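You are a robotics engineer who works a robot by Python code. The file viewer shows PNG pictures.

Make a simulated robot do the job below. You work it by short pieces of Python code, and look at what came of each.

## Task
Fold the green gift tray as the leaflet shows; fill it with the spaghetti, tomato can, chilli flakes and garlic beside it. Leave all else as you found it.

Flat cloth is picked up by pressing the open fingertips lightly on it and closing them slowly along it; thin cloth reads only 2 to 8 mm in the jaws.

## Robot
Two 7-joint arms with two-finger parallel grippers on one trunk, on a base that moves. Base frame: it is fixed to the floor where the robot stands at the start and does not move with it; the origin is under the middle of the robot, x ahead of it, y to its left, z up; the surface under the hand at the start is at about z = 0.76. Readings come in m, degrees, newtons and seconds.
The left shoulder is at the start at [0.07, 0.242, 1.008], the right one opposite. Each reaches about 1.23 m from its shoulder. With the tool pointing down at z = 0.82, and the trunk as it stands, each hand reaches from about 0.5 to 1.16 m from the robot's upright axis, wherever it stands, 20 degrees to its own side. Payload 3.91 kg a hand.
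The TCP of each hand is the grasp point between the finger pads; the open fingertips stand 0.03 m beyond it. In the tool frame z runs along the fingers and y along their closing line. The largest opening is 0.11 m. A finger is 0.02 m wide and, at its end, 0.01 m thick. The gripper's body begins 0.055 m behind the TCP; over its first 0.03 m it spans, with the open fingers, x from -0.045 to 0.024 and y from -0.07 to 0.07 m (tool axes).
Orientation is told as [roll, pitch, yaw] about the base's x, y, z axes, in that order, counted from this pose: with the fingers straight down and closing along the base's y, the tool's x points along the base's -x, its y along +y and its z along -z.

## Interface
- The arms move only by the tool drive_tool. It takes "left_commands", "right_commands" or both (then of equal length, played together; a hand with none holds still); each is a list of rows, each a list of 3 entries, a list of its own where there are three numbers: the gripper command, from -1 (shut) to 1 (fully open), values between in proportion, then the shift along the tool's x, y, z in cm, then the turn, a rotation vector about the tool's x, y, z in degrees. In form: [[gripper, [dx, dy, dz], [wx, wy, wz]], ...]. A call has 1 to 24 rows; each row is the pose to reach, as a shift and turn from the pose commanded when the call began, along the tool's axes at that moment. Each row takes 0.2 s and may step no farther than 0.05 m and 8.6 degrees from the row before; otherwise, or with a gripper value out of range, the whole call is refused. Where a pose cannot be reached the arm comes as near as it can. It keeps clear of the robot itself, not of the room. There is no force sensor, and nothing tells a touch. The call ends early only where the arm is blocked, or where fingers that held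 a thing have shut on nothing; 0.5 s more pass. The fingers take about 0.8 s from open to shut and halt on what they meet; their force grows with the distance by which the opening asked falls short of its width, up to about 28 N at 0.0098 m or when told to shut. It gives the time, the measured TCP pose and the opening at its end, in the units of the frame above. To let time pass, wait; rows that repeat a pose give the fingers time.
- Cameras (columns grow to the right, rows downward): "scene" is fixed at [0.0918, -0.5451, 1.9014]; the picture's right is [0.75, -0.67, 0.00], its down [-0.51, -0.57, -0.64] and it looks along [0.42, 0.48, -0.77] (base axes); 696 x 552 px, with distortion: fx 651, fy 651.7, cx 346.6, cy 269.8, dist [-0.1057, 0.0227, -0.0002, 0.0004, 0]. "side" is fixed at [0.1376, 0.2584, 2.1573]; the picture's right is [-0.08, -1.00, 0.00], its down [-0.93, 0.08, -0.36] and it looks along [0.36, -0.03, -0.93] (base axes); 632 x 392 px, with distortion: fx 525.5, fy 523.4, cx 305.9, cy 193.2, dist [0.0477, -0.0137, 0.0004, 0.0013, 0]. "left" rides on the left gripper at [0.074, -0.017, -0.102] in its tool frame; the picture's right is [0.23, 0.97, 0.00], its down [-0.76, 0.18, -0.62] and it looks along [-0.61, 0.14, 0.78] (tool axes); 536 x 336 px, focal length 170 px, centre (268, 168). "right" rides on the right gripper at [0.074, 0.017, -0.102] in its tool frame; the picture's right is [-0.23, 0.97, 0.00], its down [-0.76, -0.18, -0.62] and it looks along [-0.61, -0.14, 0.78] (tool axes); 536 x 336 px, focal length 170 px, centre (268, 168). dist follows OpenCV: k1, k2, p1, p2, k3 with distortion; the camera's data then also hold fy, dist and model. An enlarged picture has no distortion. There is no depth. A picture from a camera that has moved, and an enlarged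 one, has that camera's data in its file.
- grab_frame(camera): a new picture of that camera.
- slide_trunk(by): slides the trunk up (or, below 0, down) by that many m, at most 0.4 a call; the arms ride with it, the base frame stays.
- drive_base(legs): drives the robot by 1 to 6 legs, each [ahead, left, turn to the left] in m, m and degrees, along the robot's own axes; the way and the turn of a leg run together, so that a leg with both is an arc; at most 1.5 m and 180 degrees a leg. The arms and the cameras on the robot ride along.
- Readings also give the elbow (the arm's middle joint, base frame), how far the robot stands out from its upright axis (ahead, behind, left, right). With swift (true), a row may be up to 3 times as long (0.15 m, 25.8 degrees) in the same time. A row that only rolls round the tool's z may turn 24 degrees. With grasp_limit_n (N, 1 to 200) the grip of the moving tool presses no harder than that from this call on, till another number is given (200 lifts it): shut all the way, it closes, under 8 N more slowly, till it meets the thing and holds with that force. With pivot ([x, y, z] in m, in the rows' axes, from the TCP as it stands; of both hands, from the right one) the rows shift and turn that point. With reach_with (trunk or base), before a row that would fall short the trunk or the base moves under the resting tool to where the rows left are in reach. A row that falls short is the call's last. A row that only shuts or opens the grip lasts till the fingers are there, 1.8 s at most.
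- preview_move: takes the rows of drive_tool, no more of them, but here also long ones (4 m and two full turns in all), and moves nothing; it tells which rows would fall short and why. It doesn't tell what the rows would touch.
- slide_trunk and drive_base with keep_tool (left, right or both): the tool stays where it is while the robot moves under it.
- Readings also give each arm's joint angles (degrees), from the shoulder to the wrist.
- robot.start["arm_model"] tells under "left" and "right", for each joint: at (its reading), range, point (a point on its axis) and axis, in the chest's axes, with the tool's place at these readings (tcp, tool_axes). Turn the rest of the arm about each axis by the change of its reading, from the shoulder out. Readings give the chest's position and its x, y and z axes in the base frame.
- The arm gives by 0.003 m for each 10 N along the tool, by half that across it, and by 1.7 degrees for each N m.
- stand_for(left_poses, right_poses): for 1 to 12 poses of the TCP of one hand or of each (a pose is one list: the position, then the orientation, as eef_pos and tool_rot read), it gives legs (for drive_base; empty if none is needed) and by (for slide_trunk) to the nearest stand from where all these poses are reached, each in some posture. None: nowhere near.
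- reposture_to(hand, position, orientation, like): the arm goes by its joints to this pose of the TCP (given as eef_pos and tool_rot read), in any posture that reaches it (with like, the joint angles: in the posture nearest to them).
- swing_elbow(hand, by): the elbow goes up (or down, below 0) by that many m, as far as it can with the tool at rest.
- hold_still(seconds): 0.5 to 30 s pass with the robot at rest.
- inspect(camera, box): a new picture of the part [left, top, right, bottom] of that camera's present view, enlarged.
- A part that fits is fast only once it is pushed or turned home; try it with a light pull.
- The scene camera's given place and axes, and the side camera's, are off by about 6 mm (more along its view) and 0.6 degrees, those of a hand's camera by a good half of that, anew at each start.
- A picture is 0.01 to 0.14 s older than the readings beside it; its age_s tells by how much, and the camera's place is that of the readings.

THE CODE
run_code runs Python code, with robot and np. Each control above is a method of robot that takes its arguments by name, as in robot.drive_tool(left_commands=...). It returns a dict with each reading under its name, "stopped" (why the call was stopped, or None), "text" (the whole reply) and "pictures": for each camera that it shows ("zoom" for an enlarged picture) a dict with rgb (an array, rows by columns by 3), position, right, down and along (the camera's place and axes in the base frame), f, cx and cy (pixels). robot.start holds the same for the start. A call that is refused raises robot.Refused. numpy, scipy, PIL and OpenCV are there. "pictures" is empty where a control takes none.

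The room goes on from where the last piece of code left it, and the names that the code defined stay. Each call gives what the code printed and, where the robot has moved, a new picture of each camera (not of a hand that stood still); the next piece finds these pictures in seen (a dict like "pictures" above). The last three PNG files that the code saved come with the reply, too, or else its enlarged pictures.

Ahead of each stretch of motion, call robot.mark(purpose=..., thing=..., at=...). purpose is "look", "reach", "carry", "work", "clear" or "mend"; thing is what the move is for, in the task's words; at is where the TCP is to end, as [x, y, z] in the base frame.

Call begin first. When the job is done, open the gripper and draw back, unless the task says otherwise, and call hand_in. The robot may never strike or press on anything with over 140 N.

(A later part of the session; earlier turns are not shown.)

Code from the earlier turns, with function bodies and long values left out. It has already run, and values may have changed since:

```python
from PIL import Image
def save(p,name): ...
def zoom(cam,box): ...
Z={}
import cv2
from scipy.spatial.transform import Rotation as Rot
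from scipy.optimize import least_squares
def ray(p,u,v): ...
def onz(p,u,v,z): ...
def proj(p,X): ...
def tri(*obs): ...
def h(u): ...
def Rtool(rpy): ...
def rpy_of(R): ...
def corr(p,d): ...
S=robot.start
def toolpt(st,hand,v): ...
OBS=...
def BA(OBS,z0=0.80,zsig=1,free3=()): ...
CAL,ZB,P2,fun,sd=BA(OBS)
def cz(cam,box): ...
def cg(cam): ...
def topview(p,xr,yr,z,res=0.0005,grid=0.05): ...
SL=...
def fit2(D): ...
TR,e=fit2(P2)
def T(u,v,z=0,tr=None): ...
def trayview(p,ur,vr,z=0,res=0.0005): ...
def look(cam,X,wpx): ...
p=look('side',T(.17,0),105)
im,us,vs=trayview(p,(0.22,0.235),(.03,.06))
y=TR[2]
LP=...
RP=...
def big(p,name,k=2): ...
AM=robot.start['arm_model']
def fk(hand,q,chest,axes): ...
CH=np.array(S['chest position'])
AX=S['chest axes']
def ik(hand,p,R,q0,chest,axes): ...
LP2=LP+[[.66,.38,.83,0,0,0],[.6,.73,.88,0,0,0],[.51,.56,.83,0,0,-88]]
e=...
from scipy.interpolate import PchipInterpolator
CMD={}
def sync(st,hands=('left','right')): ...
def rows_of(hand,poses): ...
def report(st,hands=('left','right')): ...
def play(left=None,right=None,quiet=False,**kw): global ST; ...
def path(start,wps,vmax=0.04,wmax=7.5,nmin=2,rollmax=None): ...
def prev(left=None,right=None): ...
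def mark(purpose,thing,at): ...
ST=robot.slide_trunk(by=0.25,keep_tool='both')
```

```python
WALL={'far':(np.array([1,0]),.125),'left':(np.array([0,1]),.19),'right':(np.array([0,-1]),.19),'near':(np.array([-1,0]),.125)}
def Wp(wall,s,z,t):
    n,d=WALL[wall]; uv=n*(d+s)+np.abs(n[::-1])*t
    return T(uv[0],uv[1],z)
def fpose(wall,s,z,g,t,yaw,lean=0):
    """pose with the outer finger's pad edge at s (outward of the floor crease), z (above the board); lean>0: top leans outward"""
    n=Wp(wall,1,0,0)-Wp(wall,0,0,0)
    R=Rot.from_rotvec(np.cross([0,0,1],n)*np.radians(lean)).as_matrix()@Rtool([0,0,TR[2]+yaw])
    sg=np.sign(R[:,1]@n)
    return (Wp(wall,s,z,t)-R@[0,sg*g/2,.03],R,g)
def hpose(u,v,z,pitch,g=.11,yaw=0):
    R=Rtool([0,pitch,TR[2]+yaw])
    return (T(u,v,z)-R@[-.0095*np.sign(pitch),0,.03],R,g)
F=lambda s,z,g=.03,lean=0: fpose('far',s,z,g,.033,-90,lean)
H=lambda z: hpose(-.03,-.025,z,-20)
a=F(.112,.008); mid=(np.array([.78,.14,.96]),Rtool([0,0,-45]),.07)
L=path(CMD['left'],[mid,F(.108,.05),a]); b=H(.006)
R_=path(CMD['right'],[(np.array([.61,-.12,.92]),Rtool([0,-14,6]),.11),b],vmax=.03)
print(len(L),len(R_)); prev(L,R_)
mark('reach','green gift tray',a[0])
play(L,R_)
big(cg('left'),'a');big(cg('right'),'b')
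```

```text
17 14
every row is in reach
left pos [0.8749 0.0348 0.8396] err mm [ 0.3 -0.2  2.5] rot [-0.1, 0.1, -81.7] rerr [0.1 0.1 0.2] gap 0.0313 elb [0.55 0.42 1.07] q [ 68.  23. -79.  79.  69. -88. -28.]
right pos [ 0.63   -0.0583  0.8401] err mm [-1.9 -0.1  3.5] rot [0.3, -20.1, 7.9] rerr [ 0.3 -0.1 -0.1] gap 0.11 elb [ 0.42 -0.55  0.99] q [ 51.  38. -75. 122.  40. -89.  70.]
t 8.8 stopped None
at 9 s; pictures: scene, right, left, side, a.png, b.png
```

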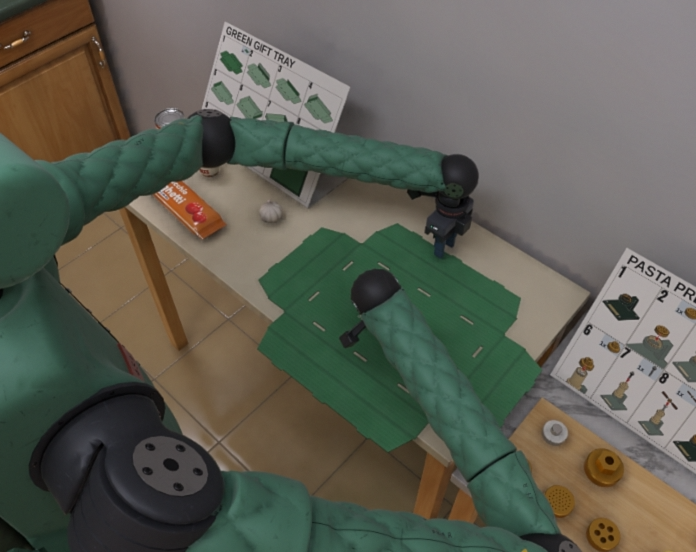

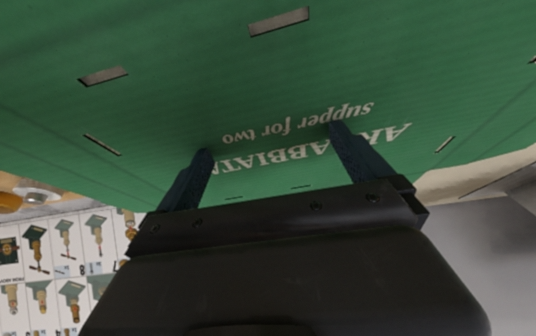

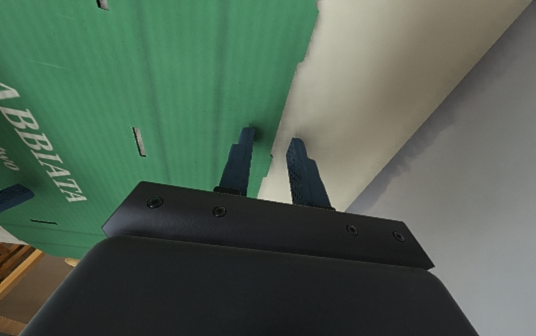

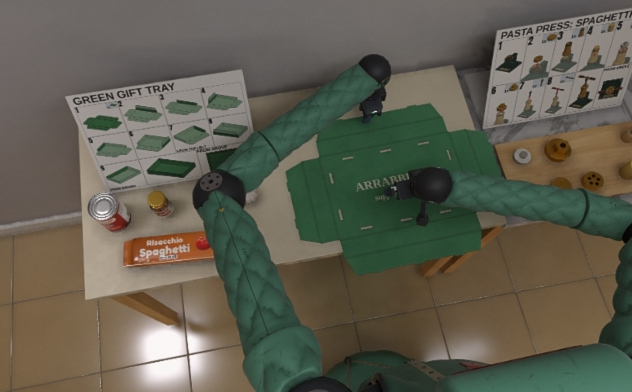

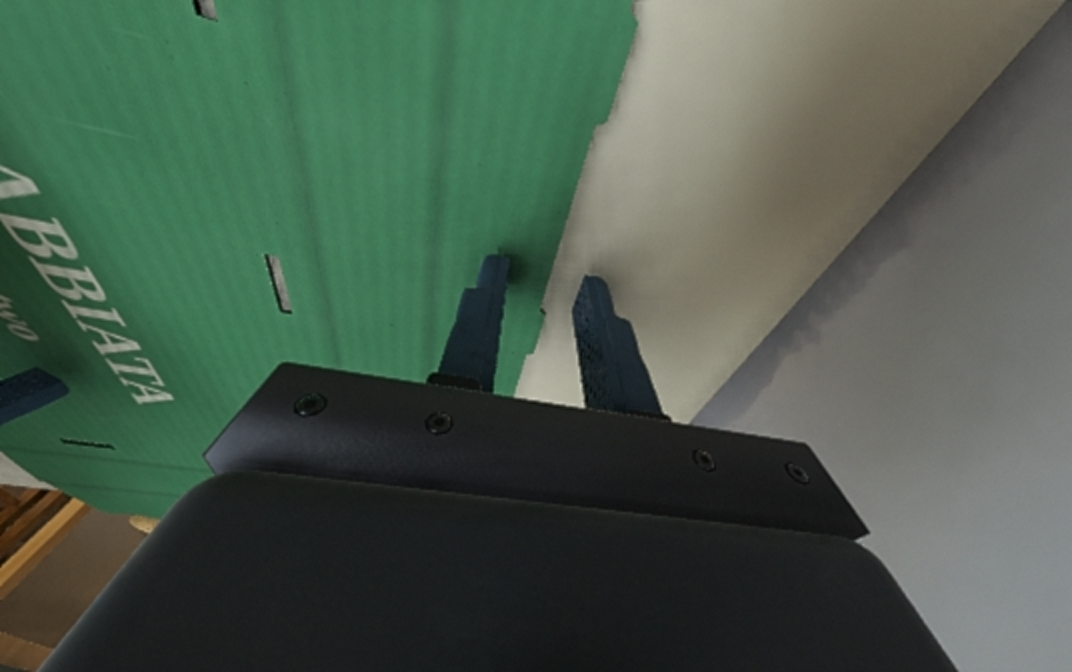

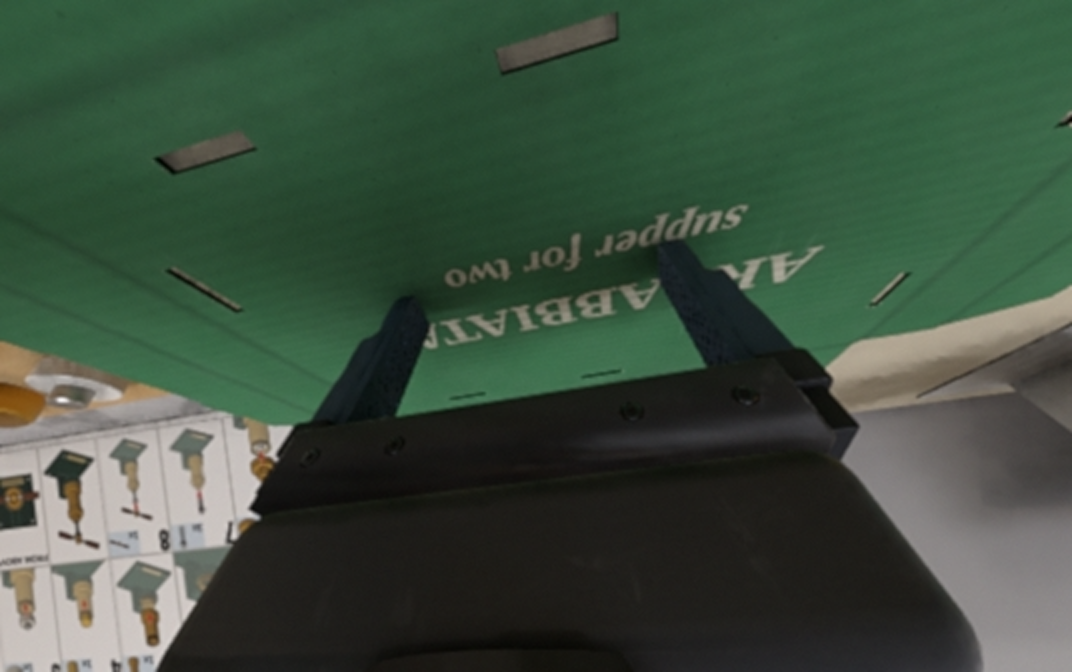

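```python
r=robot.grab_frame(camera='left'); print(r.keys(), r['text'])
print(ST['pictures'].keys())
pl=r['pictures']['left'];pr=robot.grab_frame(camera='right')['pictures']['right']
CAMT={}
for hd in ('left','right'):
    p=S['pictures'][hd];R=Rtool(S[hd+'_tool_rot'])
    CAMT[hd]=(R.T@(p['position']-S[hd+'_eef_pos']),R.T@np.stack([p['right'],p['down'],p['along']],1))
def now(hd):
    p=robot.grab_frame(camera=hd)['pictures'][hd]
    R=np.stack([p['right'],p['down'],p['along']],1)@CAMT[hd][1].T
    return p['position']-R@CAMT[hd][0],R
for hd in ('left','right'): print(hd,now(hd)[0],(now(hd)[0]-CMD[hd][0])*1000)
O2=OBS+[('left',pl,h(278),h(284),'sF2',.5),('left',pl,h(88),h(443),'sR1',.7),('right',pr,h(558),h(43),'sN2',.5),('right',pr,h(208),h(152),'sN3',.5),('right',pr,h(206),h(290),'sR2',.7),('right',pr,h(890),h(289),'sL1',.7),('right',pr,h(601),h(374),'sF2',.7),('right',pr,h(467),h(396),'sF3',.7)]
C2,z2,P22,fun,sd=BA(O2)
for c in C2: print(c,C2[c][:3],np.degrees(C2[c][3:]))
print(z2,sd[24],fit2({k:v for k,v in P22.items() if k!='sR1'}),np.round(fun[-16:],1))
big(zoom('side',[70,75,265,195]),'a')
big(look('left',CMD['left'][0]-[0,0,.025],89),'b')
```

```text
dict_keys(['stopped', 'text', 'taken', 'pictures']) taken
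dict_keys([])
left [0.8771 0.0368 0.8387] [2.5174 1.8299 1.5811]
right [ 0.6322 -0.0599  0.8382] [ 0.2198 -1.7518  1.6464]
scene [-0.0008  0.0017  0.0047] [-0.2555 -0.6144 -0.3627]
side [0.0009 0.0007 0.006 ] [-0.1236 -0.1668 -0.495 ]
left [-0.0028 -0.0025  0.0029] [-0.1692  0.1203 -0.2917]
right [ 0.0007 -0.0011 -0.0037] [-0.2016 -0.0727  0.1041]
0.7993424219702612 0.0005623623326857518 (array([ 0.6605, -0.0292,  8.0772]), np.float64(0.0007836623673492804)) [-0.6  0.9  0.  -0.   0.1 -0.4 -0.5 -0.   0.9 -0.3  1.4  0.1  2.  -0.7  1.8 -0.5]
at 9 s; pictures: a.png, b.png
```

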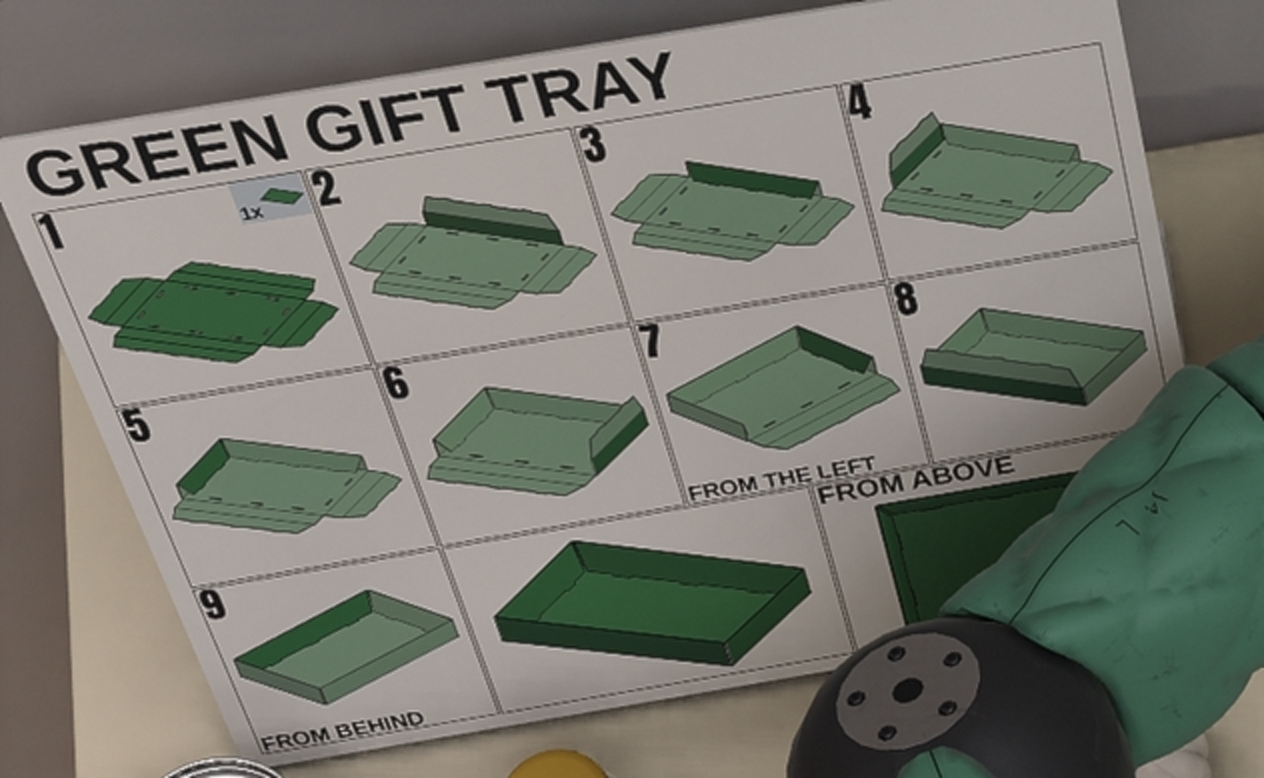

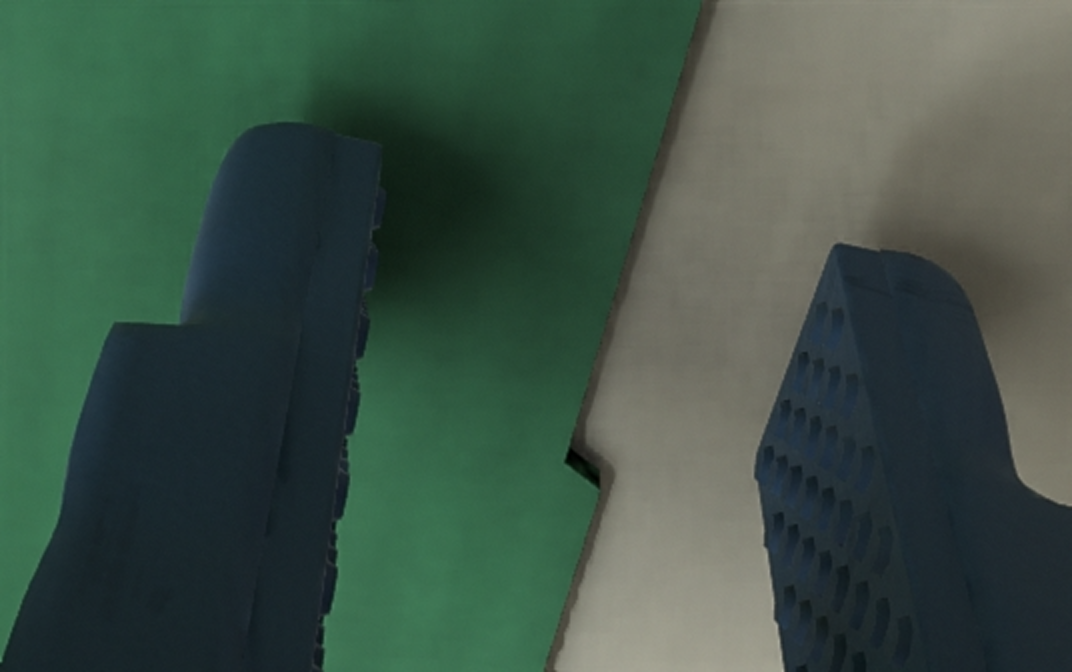

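```python
CAL=C2; TR=np.array([.6602,-.0291,8.1]); ZB=.7992
F=lambda s,z,g=.045,lean=5: fpose('far',s,z,g,.033,-90,lean)
H=lambda z: hpose(-.042,-.025,z,-20)
mark('reach','green gift tray',F(.107,-.003)[0])
play([F(.110,.005),F(.109,.002),F(.108,-.001),F(.107,-.003)],[H(.003),H(0),H(-.003),H(-.006)])
for hd in ('left','right'): print(hd,now(hd)[0],(now(hd)[0]-CMD[hd][0])*1000)
big(look('left',CMD['left'][0]-[0,0,.025],100),'b')
```

```text
left pos [0.8642 0.0334 0.8333] err mm [-1.4 -0.1  5.3] rot [-4.7, -0.1, -81.7] rerr [-0.1 -0.3  0.2] gap 0.0457 elb [0.54 0.41 1.06] q [ 67.  22. -78.  78.  72. -90. -28.]
right pos [ 0.6191 -0.0613  0.8354] err mm [-1.7 -1.3 10.8] rot [0.1, -20.2, 8.0] rerr [ 0.1 -0.2 -0.1] gap 0.11 elb [ 0.42 -0.55  0.98] q [ 50.  39. -76. 123.  39. -89.  70.]
t 9.9 stopped None
left [0.8654 0.0339 0.831 ] [-0.2226  0.4099  2.937 ]
right [ 0.6205 -0.0605  0.8333] [-0.3232 -0.5229  8.6952]
at 10 s; pictures: scene, right, left, side, b.png
```

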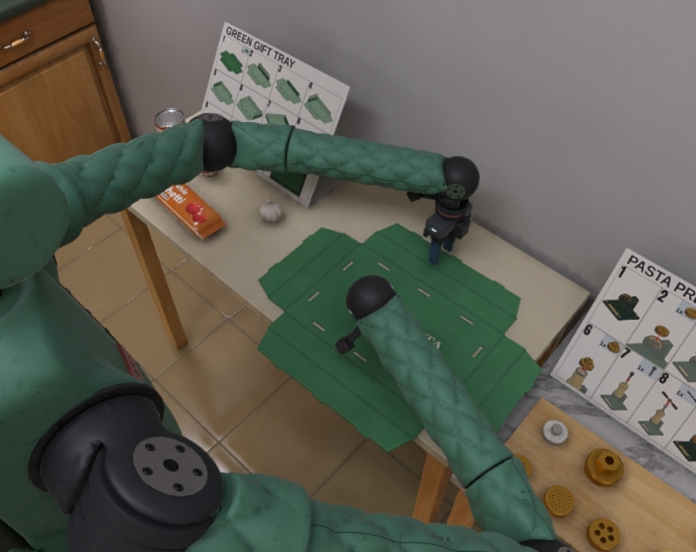

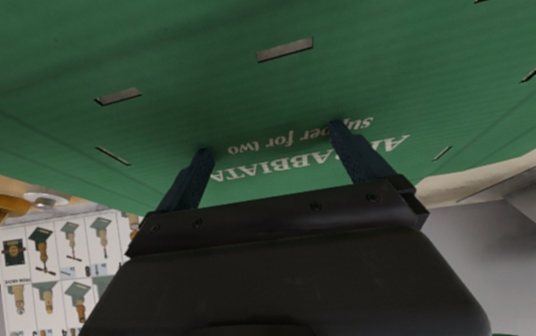

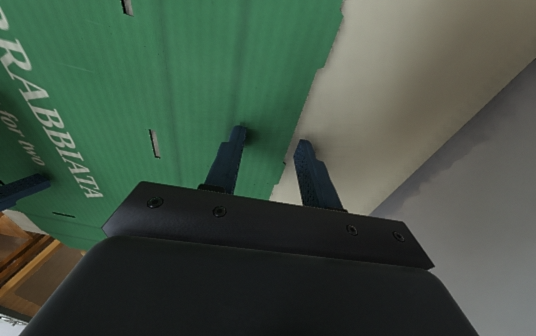

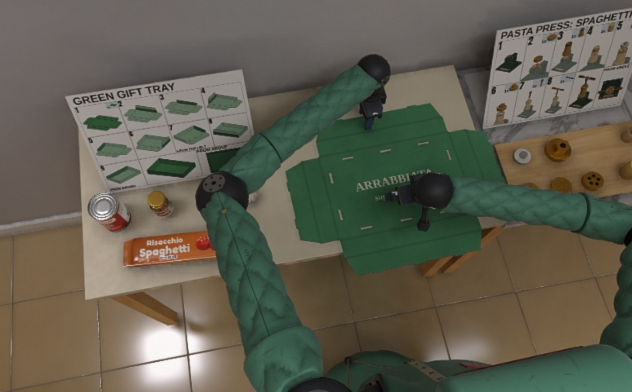

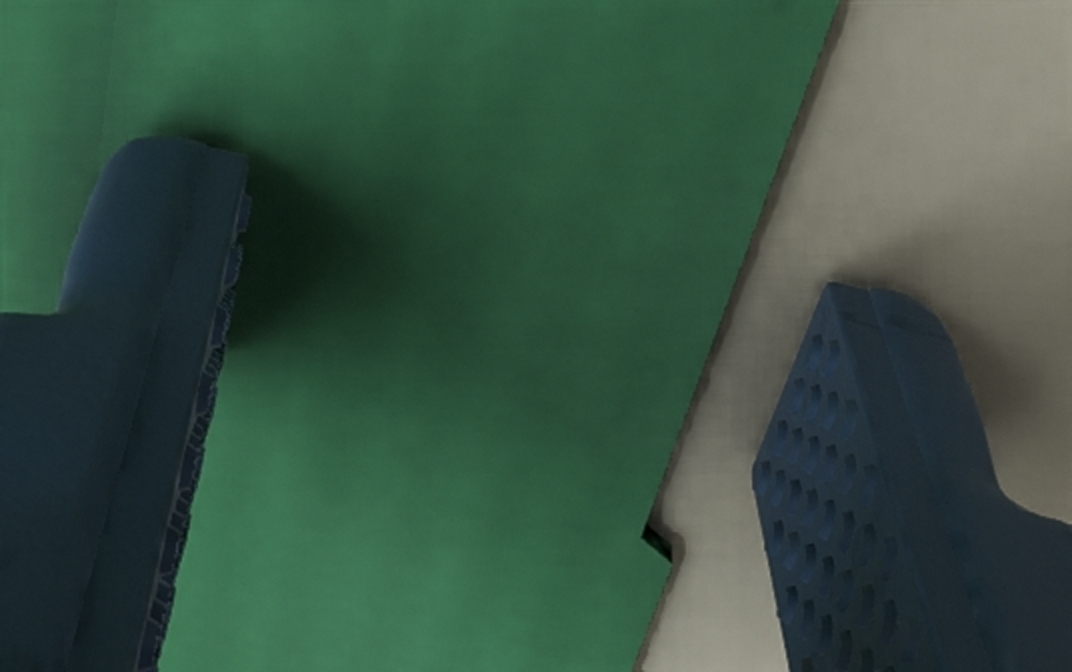

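```python
CAMT['left']=(np.array([.074,-.017,-.102]),CAMT['left'][1]);CAMT['right']=(np.array([.074,.017,-.102]),CAMT['right'][1])
from scipy.ndimage import map_coordinates,gaussian_filter
def samp(p,X,sig=1):
    key='g%g'%sig
    if key not in p: p[key]=gaussian_filter(p['rgb'][...,0].astype(float),sig)
    uv=proj(p,X); return map_coordinates(p[key],[uv[:,1],uv[:,0]],order=1,mode='nearest')
def align(p0,p1,boxes):
    uv=np.array([(u,v) for b in boxes for u in range(b[0],b[2]) for v in range(b[1],b[3])],float)
    X=np.array([onz(p0,u,v,ZB) for u,v in uv]); x=np.zeros(8)
    for sig in (3,1):
        a=samp(p0,X,sig); samp(p1,X,sig)
        def f(x):
            q=corr(p1,np.r_[0,0,0,x[3:6]]); q['position']=p1['position']+x[:3]
            return np.r_[(samp(q,X,sig)*(1+x[6])+x[7]*100-a)/6,x[3:6]/np.radians(.15)]
        x=least_squares(f,x,x_scale=.001,loss='soft_l1',diff_step=None).x
    return p1['position']+x[:3]-p0['position'],np.degrees(x[3:6])
p1=cg('left');d,rr=align(corr(pl,CAL['left']),p1,[(5,85,90,180),(120,115,160,165),(285,15,330,110),(25,214,62,228)])
print('left cam moved',d,'by readings',p1['position']-corr(pl,CAL['left'])['position'],'cmd',CMD['left'][0]+CMD['left'][1]@CAMT['left'][0]-(a[0]+a[1]@CAMT['left'][0]),rr)
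p1=cg('right');d,rr=align(corr(pr,CAL['right']),p1,[(70,60,135,95),(240,3,315,45),(80,128,128,160),(225,115,322,160),(430,132,460,152)])
print('right cam moved',d,'by readings',p1['position']-corr(pr,CAL['right'])['position'],'cmd',CMD['right'][0]+CMD['right'][1]@CAMT['right'][0]-(b[0]+b[1]@CAMT['right'][0]),rr)
```

```text
left cam moved [-0.0022 -0.0012 -0.0057] by readings [-0.004  -0.0019 -0.0064] cmd [-0.     -0.0002 -0.008 ] [ 0.1529 -0.0048 -0.1716]
right cam moved [-0.0116 -0.0023 -0.006 ] by readings [-0.0122 -0.0006 -0.0057] cmd [-0.0111 -0.0017 -0.0119] [-0.0197 -0.0023 -0.2354]
at 10 s; pictures: none, as the robot has not moved
```

```python
print(ST['text'])
for hd in ('left','right'):
    print(fk(hd,ST[hd+'_joint angles'],np.array(ST['chest position']),ST['chest axes'])[0])
big(look('scene',CMD['left'][0]-[0,0,.025],100),'a')
big(look('right',Wp('far',.09,0,.033),89),'b')
```

```text
time_s: 9.9
left_eef_pos: [0.8642, 0.0334, 0.8333]
left_tool_rot: [-4.7, -0.1, -81.7]
left_finger_gap: 0.0457
left_joint angles: [66.6, 22.4, -77.9, 77.6, 72.0, -89.8, -28.5]
left_elbow: [0.5448, 0.4135, 1.0619]
right_eef_pos: [0.6191, -0.0613, 0.8354]
right_tool_rot: [0.1, -20.2, 8.0]
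right_finger_gap: 0.11
right_joint angles: [50.5, 38.6, -75.7, 123.4, 38.6, -89.4, 70.0]
right_elbow: [0.4196, -0.5507, 0.9823]
left joints allow a turn about the tool's z of: [140.0, -220.0]
right joints allow a turn about the tool's z of: [160.0, -290.0]
trunk travel left (down, up): [-0.703, 0.237]
robot x, y, heading: [0.0035, 0.0009, -0.1]
stands out: [0.939, 0.27, 0.506, 0.64]
chest position: [0.0111, -0.0004, 1.2567]
chest axes: [[1.0, -0.0002, -0.0089], [0.0002, 1.0, 0.0009], [0.0089, -0.0009, 1.0]]
[0.8592 0.0338 0.8396]
[ 0.6142 -0.0592  0.8401]
at 10 s; pictures: a.png, b.png
```

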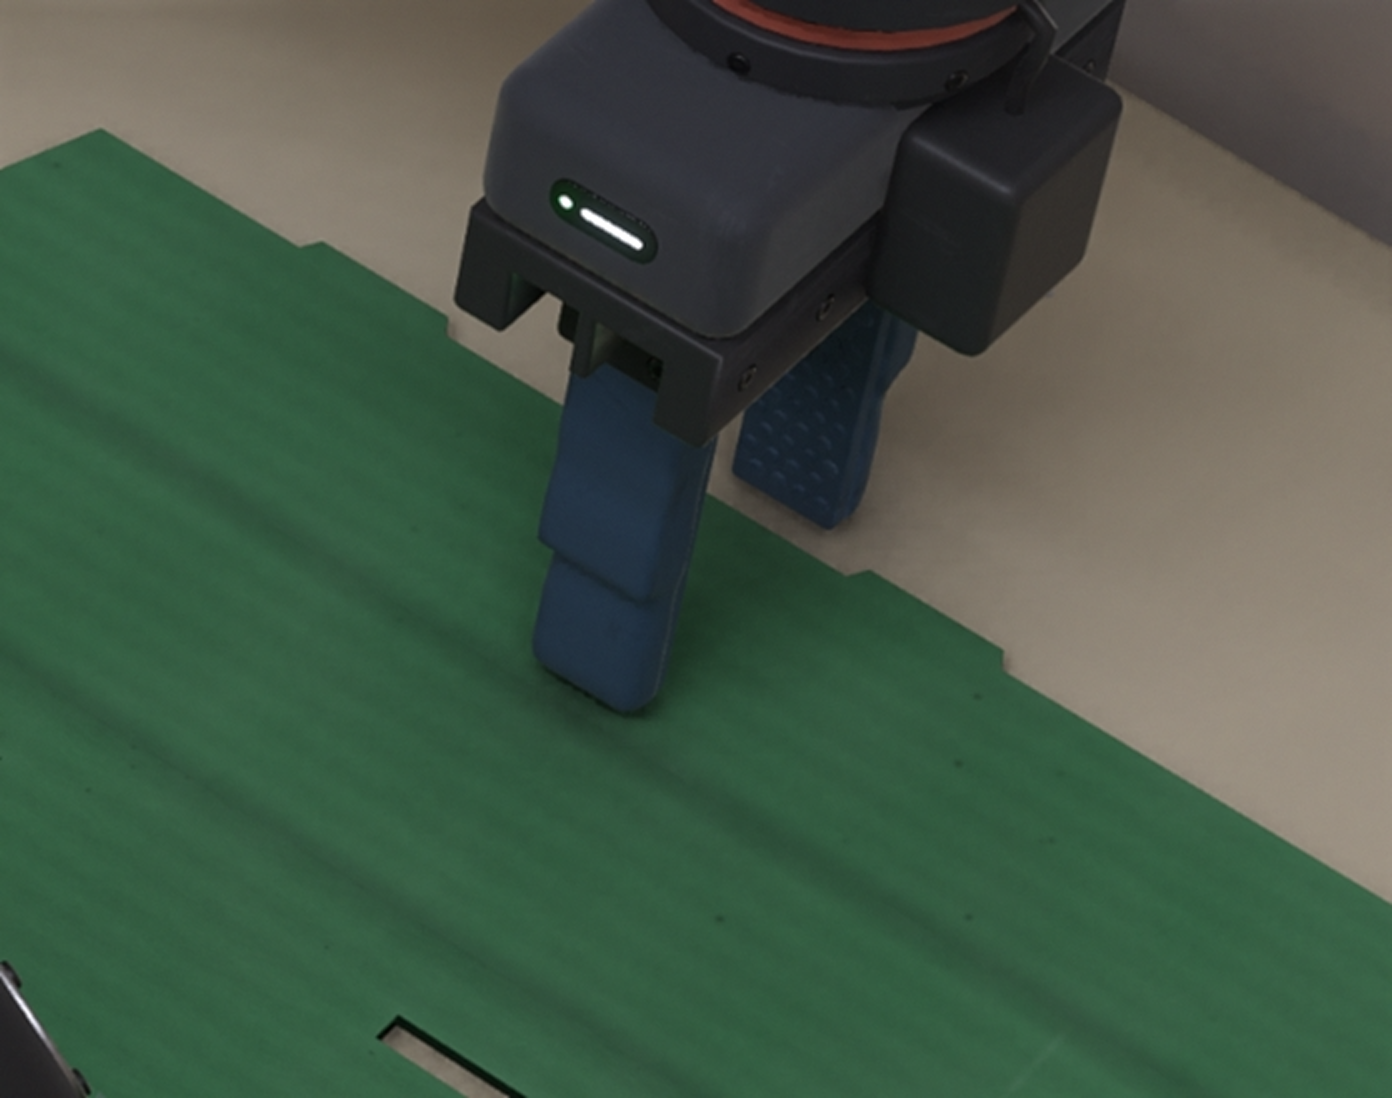

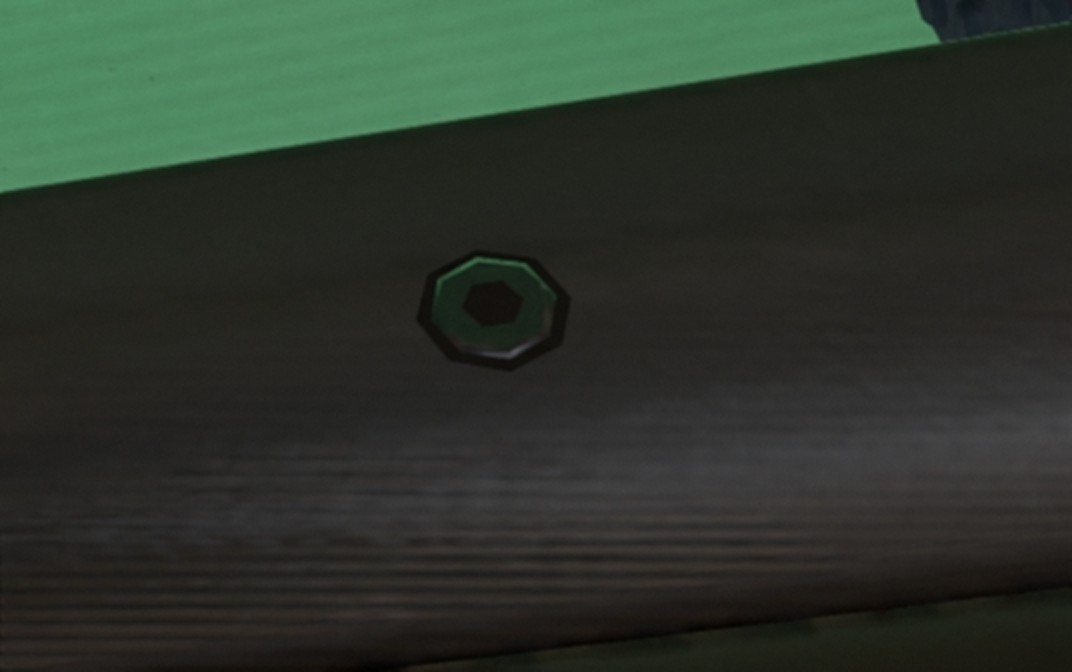

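```python
def toW(wall,X):
    n=Wp(wall,1,0,0)-Wp(wall,0,0,0);t=Wp(wall,0,0,1)-Wp(wall,0,0,0);d=X-Wp(wall,0,0,0)
    return np.array([d@n,d[2],d@t])
ps=look('scene',CMD['left'][0]-[0,0,.025],100);pq=look('left',CMD['left'][0]-[0,0,.025],100)
for n,u,v in (('O1',(733,470),(828,283)),('O2',(831,528),(752,472)),('tab',(869,571),(672,562)),('root',(848,576),(643,538))):
    X,e=tri((ps,h(u[0]),h(u[1])),(pq,h(v[0]),h(v[1])));print(n,toW('far',X),e)
```

```text
O1 [ 0.1082 -0.0001  0.042 ] [0.0003, 0.0003]
O2 [ 0.1084 -0.0004  0.0229] [0.0004, 0.0004]
tab [0.1043 0.0006 0.0125] [0.0002, 0.0002]
root [0.101  0.0008 0.0144] [0.0003, 0.0003]
at 10 s; pictures: 057_zoom.png, 059_zoom.png
```

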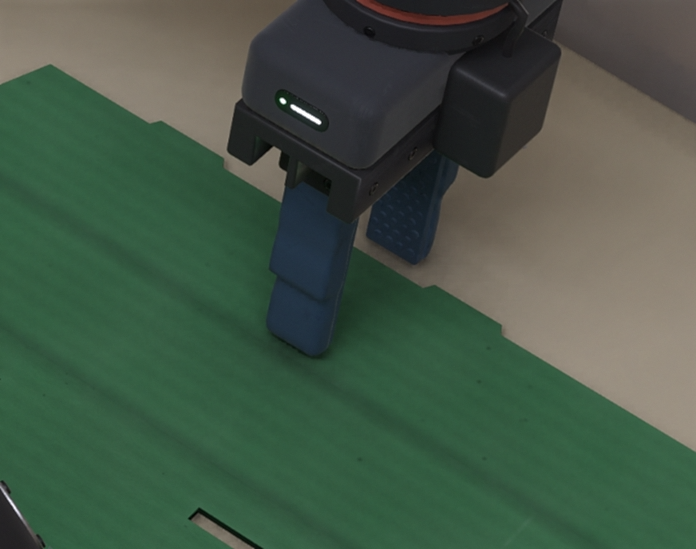

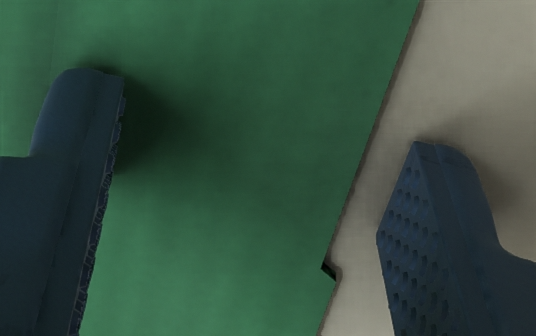

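```python
F=lambda s,z,g=.045,lean=3.3: fpose('far',s,z,g,.033,-90,lean)
arc=lambda d,r=.0475: F(.0487+r*np.cos(np.radians(d)),-.0015+r*np.sin(np.radians(d)))
rows=[F(.103,-.003),F(.099,-.003),F(.096,-.0025),arc(2),arc(7),arc(15),arc(25),arc(34),arc(40)]
mark('work','green gift tray',rows[-1][0])
play(rows)
def shots(hd,w=130,cams=('scene',)):
    X=CMD[hd][0]-[0,0,.025]
    big(look(hd,X,w*1.6),'a')
    for c,n in zip(cams,'bc'): big(look(c,X,w),n)
shots('left')
```

```text
left pos [0.8403 0.0298 0.8616] err mm [-2.7 -0.5  2.1] rot [-3.2, 0.0, -81.6] rerr [ 0.  -0.1  0.3] gap 0.0454 elb [0.54 0.43 1.07] q [ 67.  24. -77.  84.  72. -92. -25.]
t 12.2 stopped None
at 12 s; pictures: scene, left, side, a.png, b.png
```

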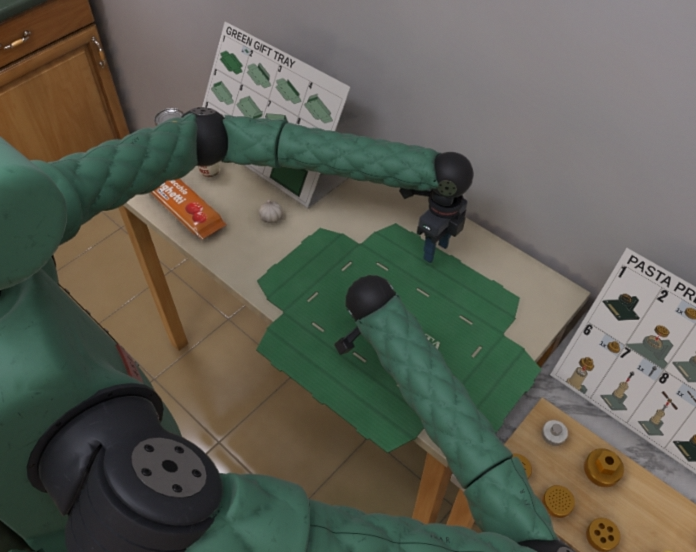

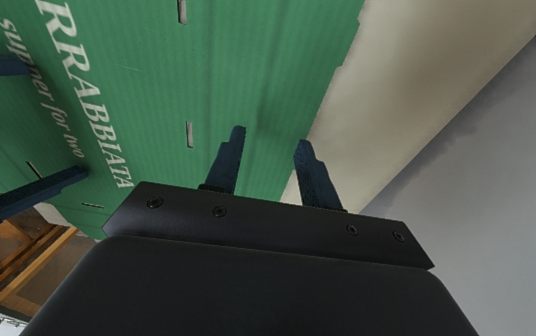

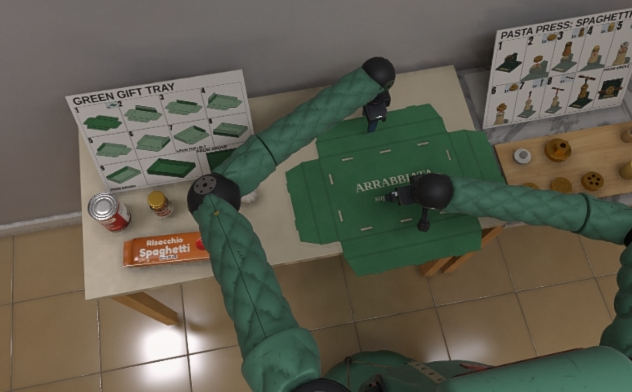

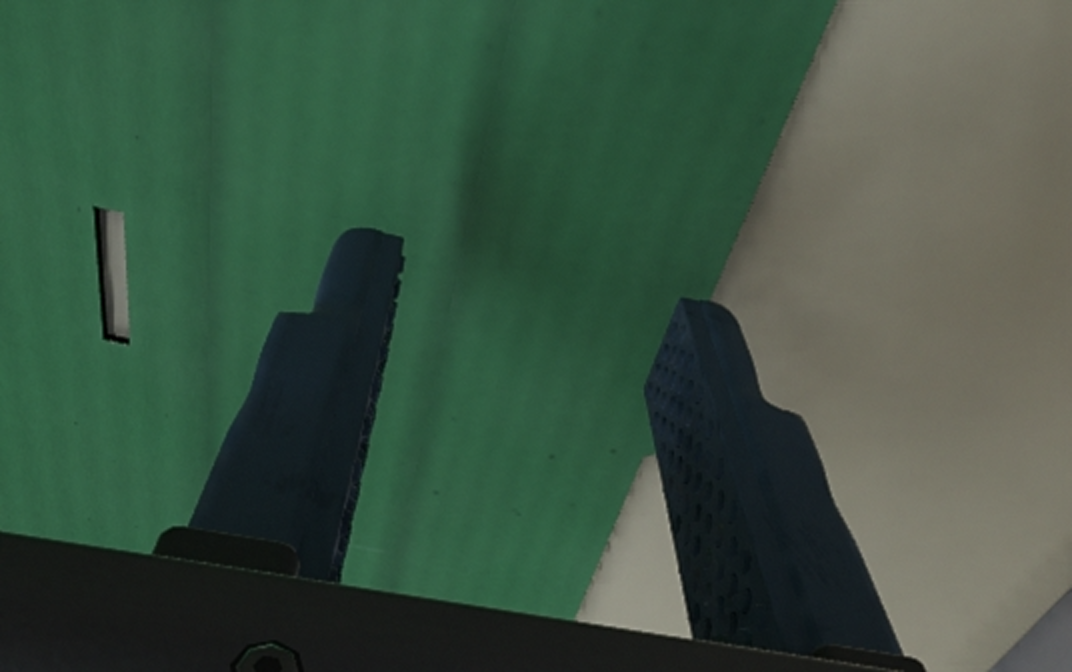

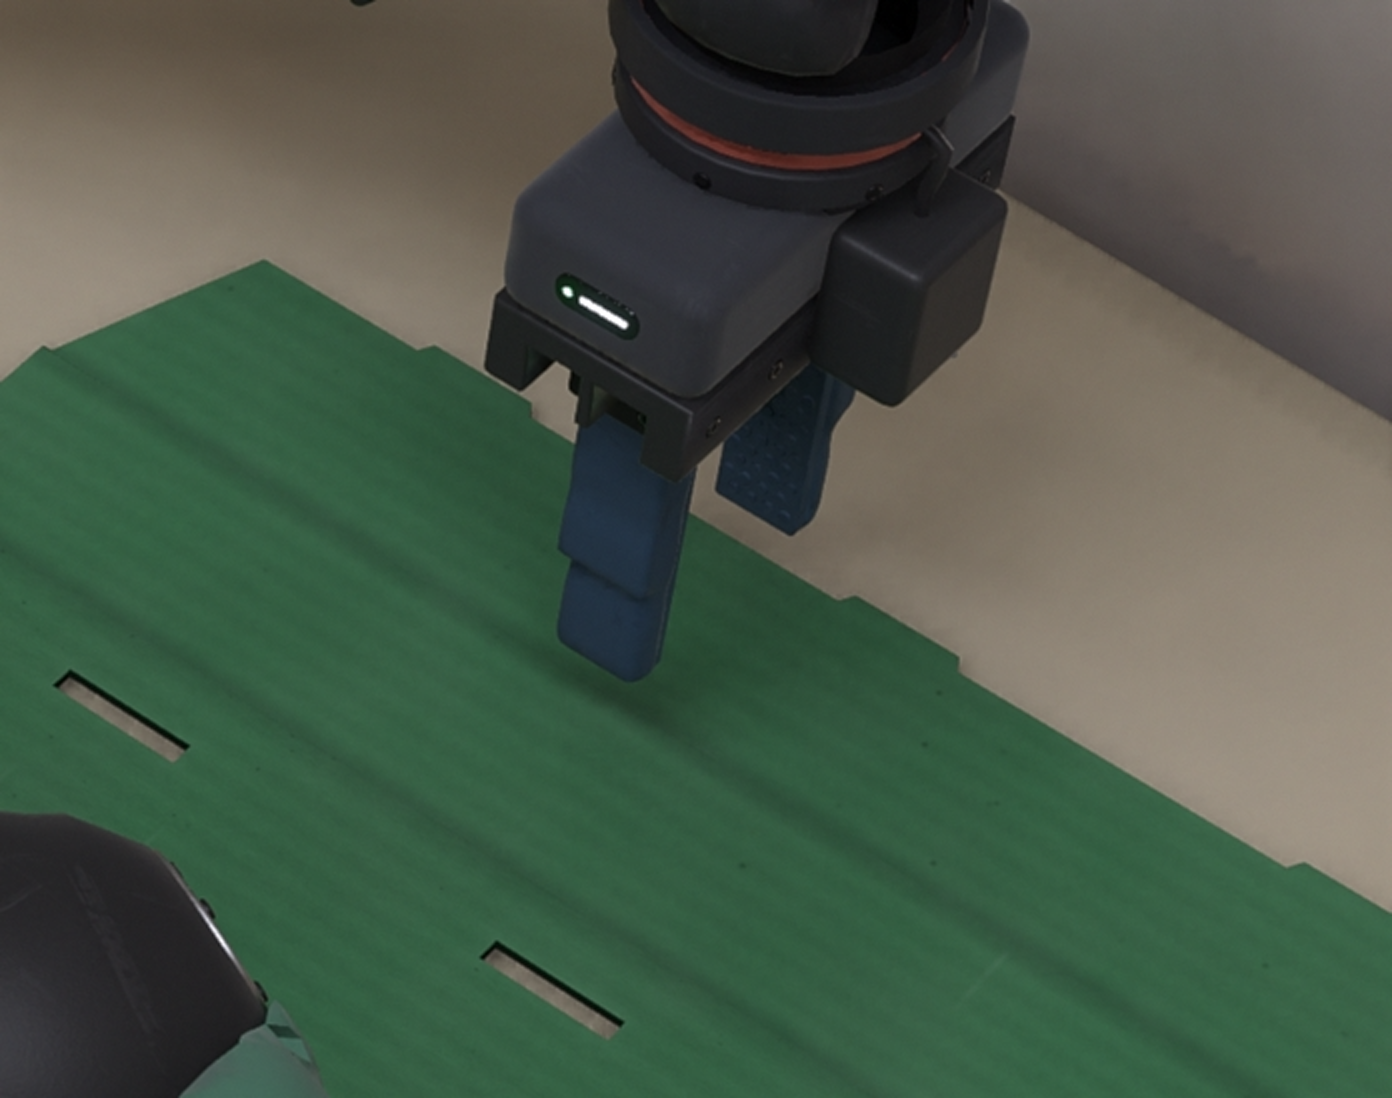

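```python
def slots(cams=('side','scene'),keys=None,show=False,rad=.014):
    out={}
    for cam in cams:
        p=cz(cam,[265,95,535,285] if cam=='side' else [245,205,555,475]); D={}
        for k,(u,v) in SL.items():
            if keys and k not in keys: continue
            du,dv=(rad,rad+.014) if k[1] in 'FN' else (rad+.014,rad)
            im,us,vs=trayview(p,(u-du,u+du),(v-dv,v+dv),res=.0004); im=im.astype(float)
            m=((im[...,1]-im[...,0])<18).astype(np.uint8)
            n,lab,st,ce=cv2.connectedComponentsWithStats(m)
            for i in range(1,n):
                ar=st[i,4]*.16
                if 140<ar<240 and max(st[i,2],st[i,3])*.4>29 and min(st[i,2],st[i,3])*.4<11: D[k]=T(us[0]-ce[i,1]*.0004,vs[0]-ce[i,0]*.0004)
        if len(D)>=2: out[cam]=fit2(D); print(cam,list(D),out[cam])
    return out
slots()
ps=look('scene',Wp('far',.1,0,.11),116);pq=look('left',Wp('far',.1,0,.11),200)
big(ps,'a');big(pq,'b');big(cg('right'),'c')
print(now('right')[0]-CMD['right'][0])
p2=cg('right');print(align(p1,p2,[(90,80,145,112),(250,33,320,68),(90,142,135,170),(225,115,322,160),(430,140,460,165)]))
```

```text
side ['sF1', 'sF2', 'sF3', 'sN1', 'sL1', 'sL2', 'sR1'] (array([ 0.6588, -0.0282,  8.3758]), np.float64(0.0003107878756774818))
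scene ['sF1', 'sF2', 'sF3', 'sN1', 'sN2', 'sL1', 'sL2', 'sR1'] (array([ 0.6581, -0.0283,  8.3946]), np.float64(0.0003536183715063257))
[-0.0031  0.0005  0.009 ]
(array([0.0004, 0.0003, 0.0002]), array([-0.1323, -0.3143,  0.2521]))
at 12 s; pictures: a.png, b.png, c.png
```

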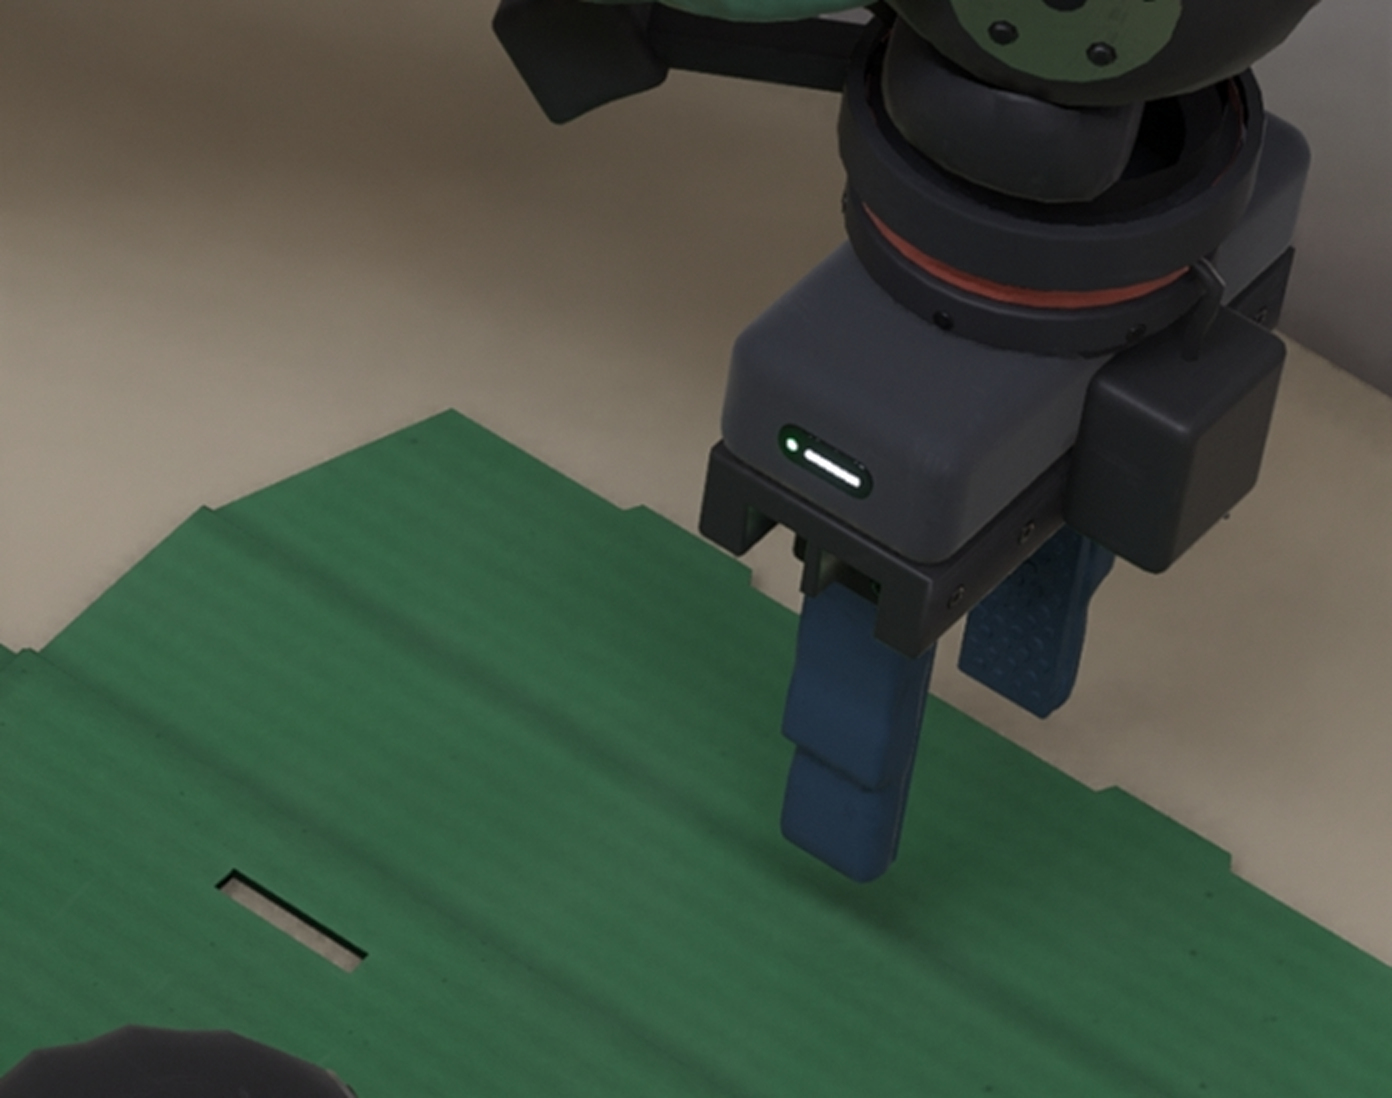

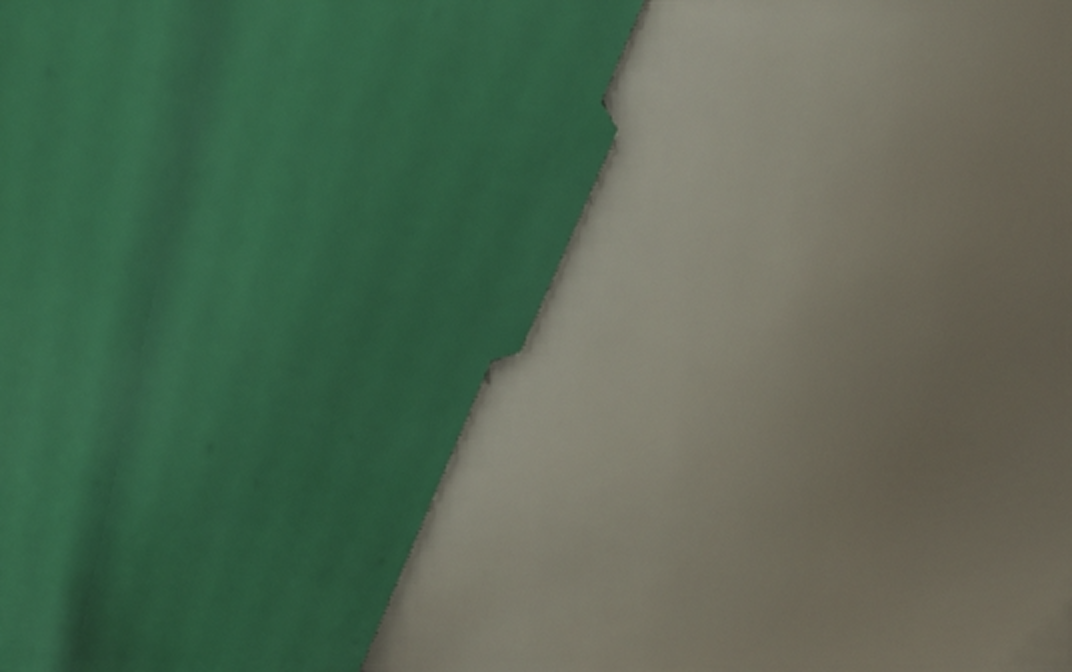

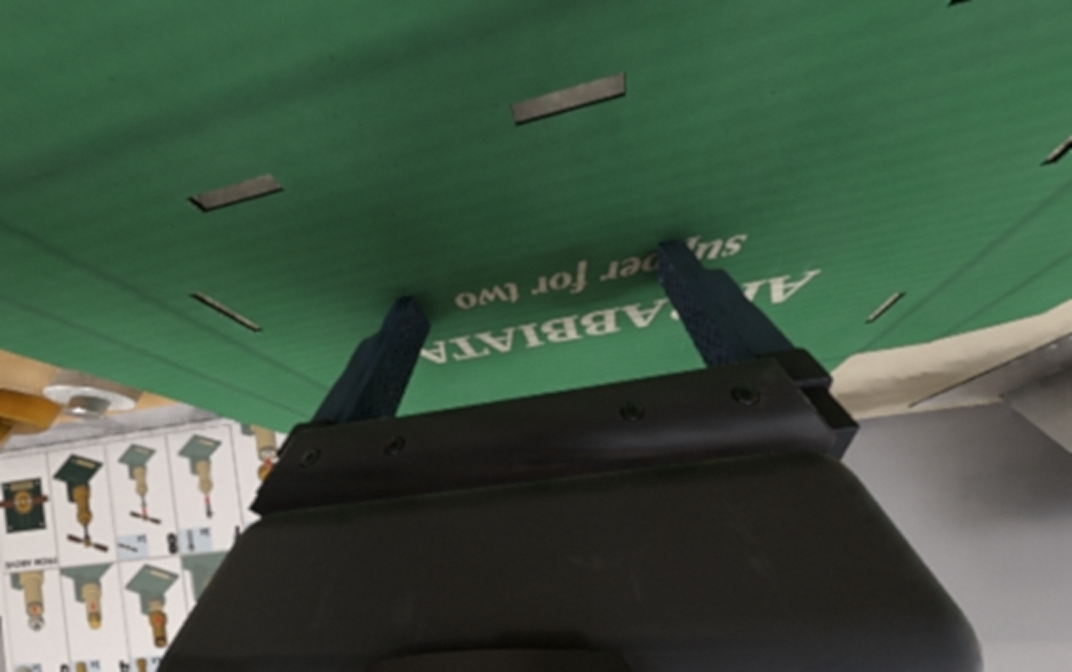

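```python
TR=np.array([.6585,-.0282,8.38])
p=cz('side',[265,150,535,320])
for v in (.22,.26,.30,-.20,-.23):
    im,us,vs=trayview(p,(-.19,-.14),(v-.008,v+.008),z=-.002,res=.001); print(v,im[...,0].mean(1).astype(int)[10:40])
def hp2(u,v,z,yaw=90,pitch=-20): return hpose(u,v,z,pitch,yaw=yaw)
tgt=hp2(-.055,-.035,.003)
q,e,el=ik('right',tgt[0]-[.075,0,0],tgt[1],np.array(ST['right_joint angles'])+[0,0,0,0,0,0,-80],np.array(ST['chest position']),ST['chest axes']);print(q,e,el)
R_=path(CMD['right'],[hp2(-.042,-.025,.010,2),hp2(-.048,-.03,.025,45),hp2(-.055,-.035,.012,88),tgt])+[hp2(-.055,-.035,-.002),hp2(-.055,-.035,-.003)]
print(len(R_));prev(None,R_)
```

```text
0.22 [142 152 153 136 116 112 114 115 118 110  81  70  73  73  72  72  72  72  72  72  71  72  72  72  73  72  72  72  72  72]
0.26 [154 150 130 114 114 118 119 122 107  82  77  80  80  79  79  79  79  79  79  78  78  79  79  79  79  79  79  79  79  79]
0.3 [144 123 113 115 116 118 118 103  87  87  89  88  89  89  89  89  89  89  89  89  90  90  90  90  89  89  89  90  89  90]
-0.2 [102 102 103 104 105 105 106 106 107 108 108 109 110 110 116 122 119 113 109 110 111 116 113  76  48  48  53  53  53  54]
-0.23 [ 87  90  94  98 101 104 103 104 104 104 105 106 106 106 107 112 117 115 108 106 106 107 110 109  97  97 106 112 114 116]
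[ 44.9639  45.3798 -69.8055 125.7208  65.9533 -77.9811 -25.8989] 0.004153888222876392 [ 0.3676 -0.6039  0.9795]
17
every row is in reach
at 12 s; pictures: scene, side, 075_zoom.png
```

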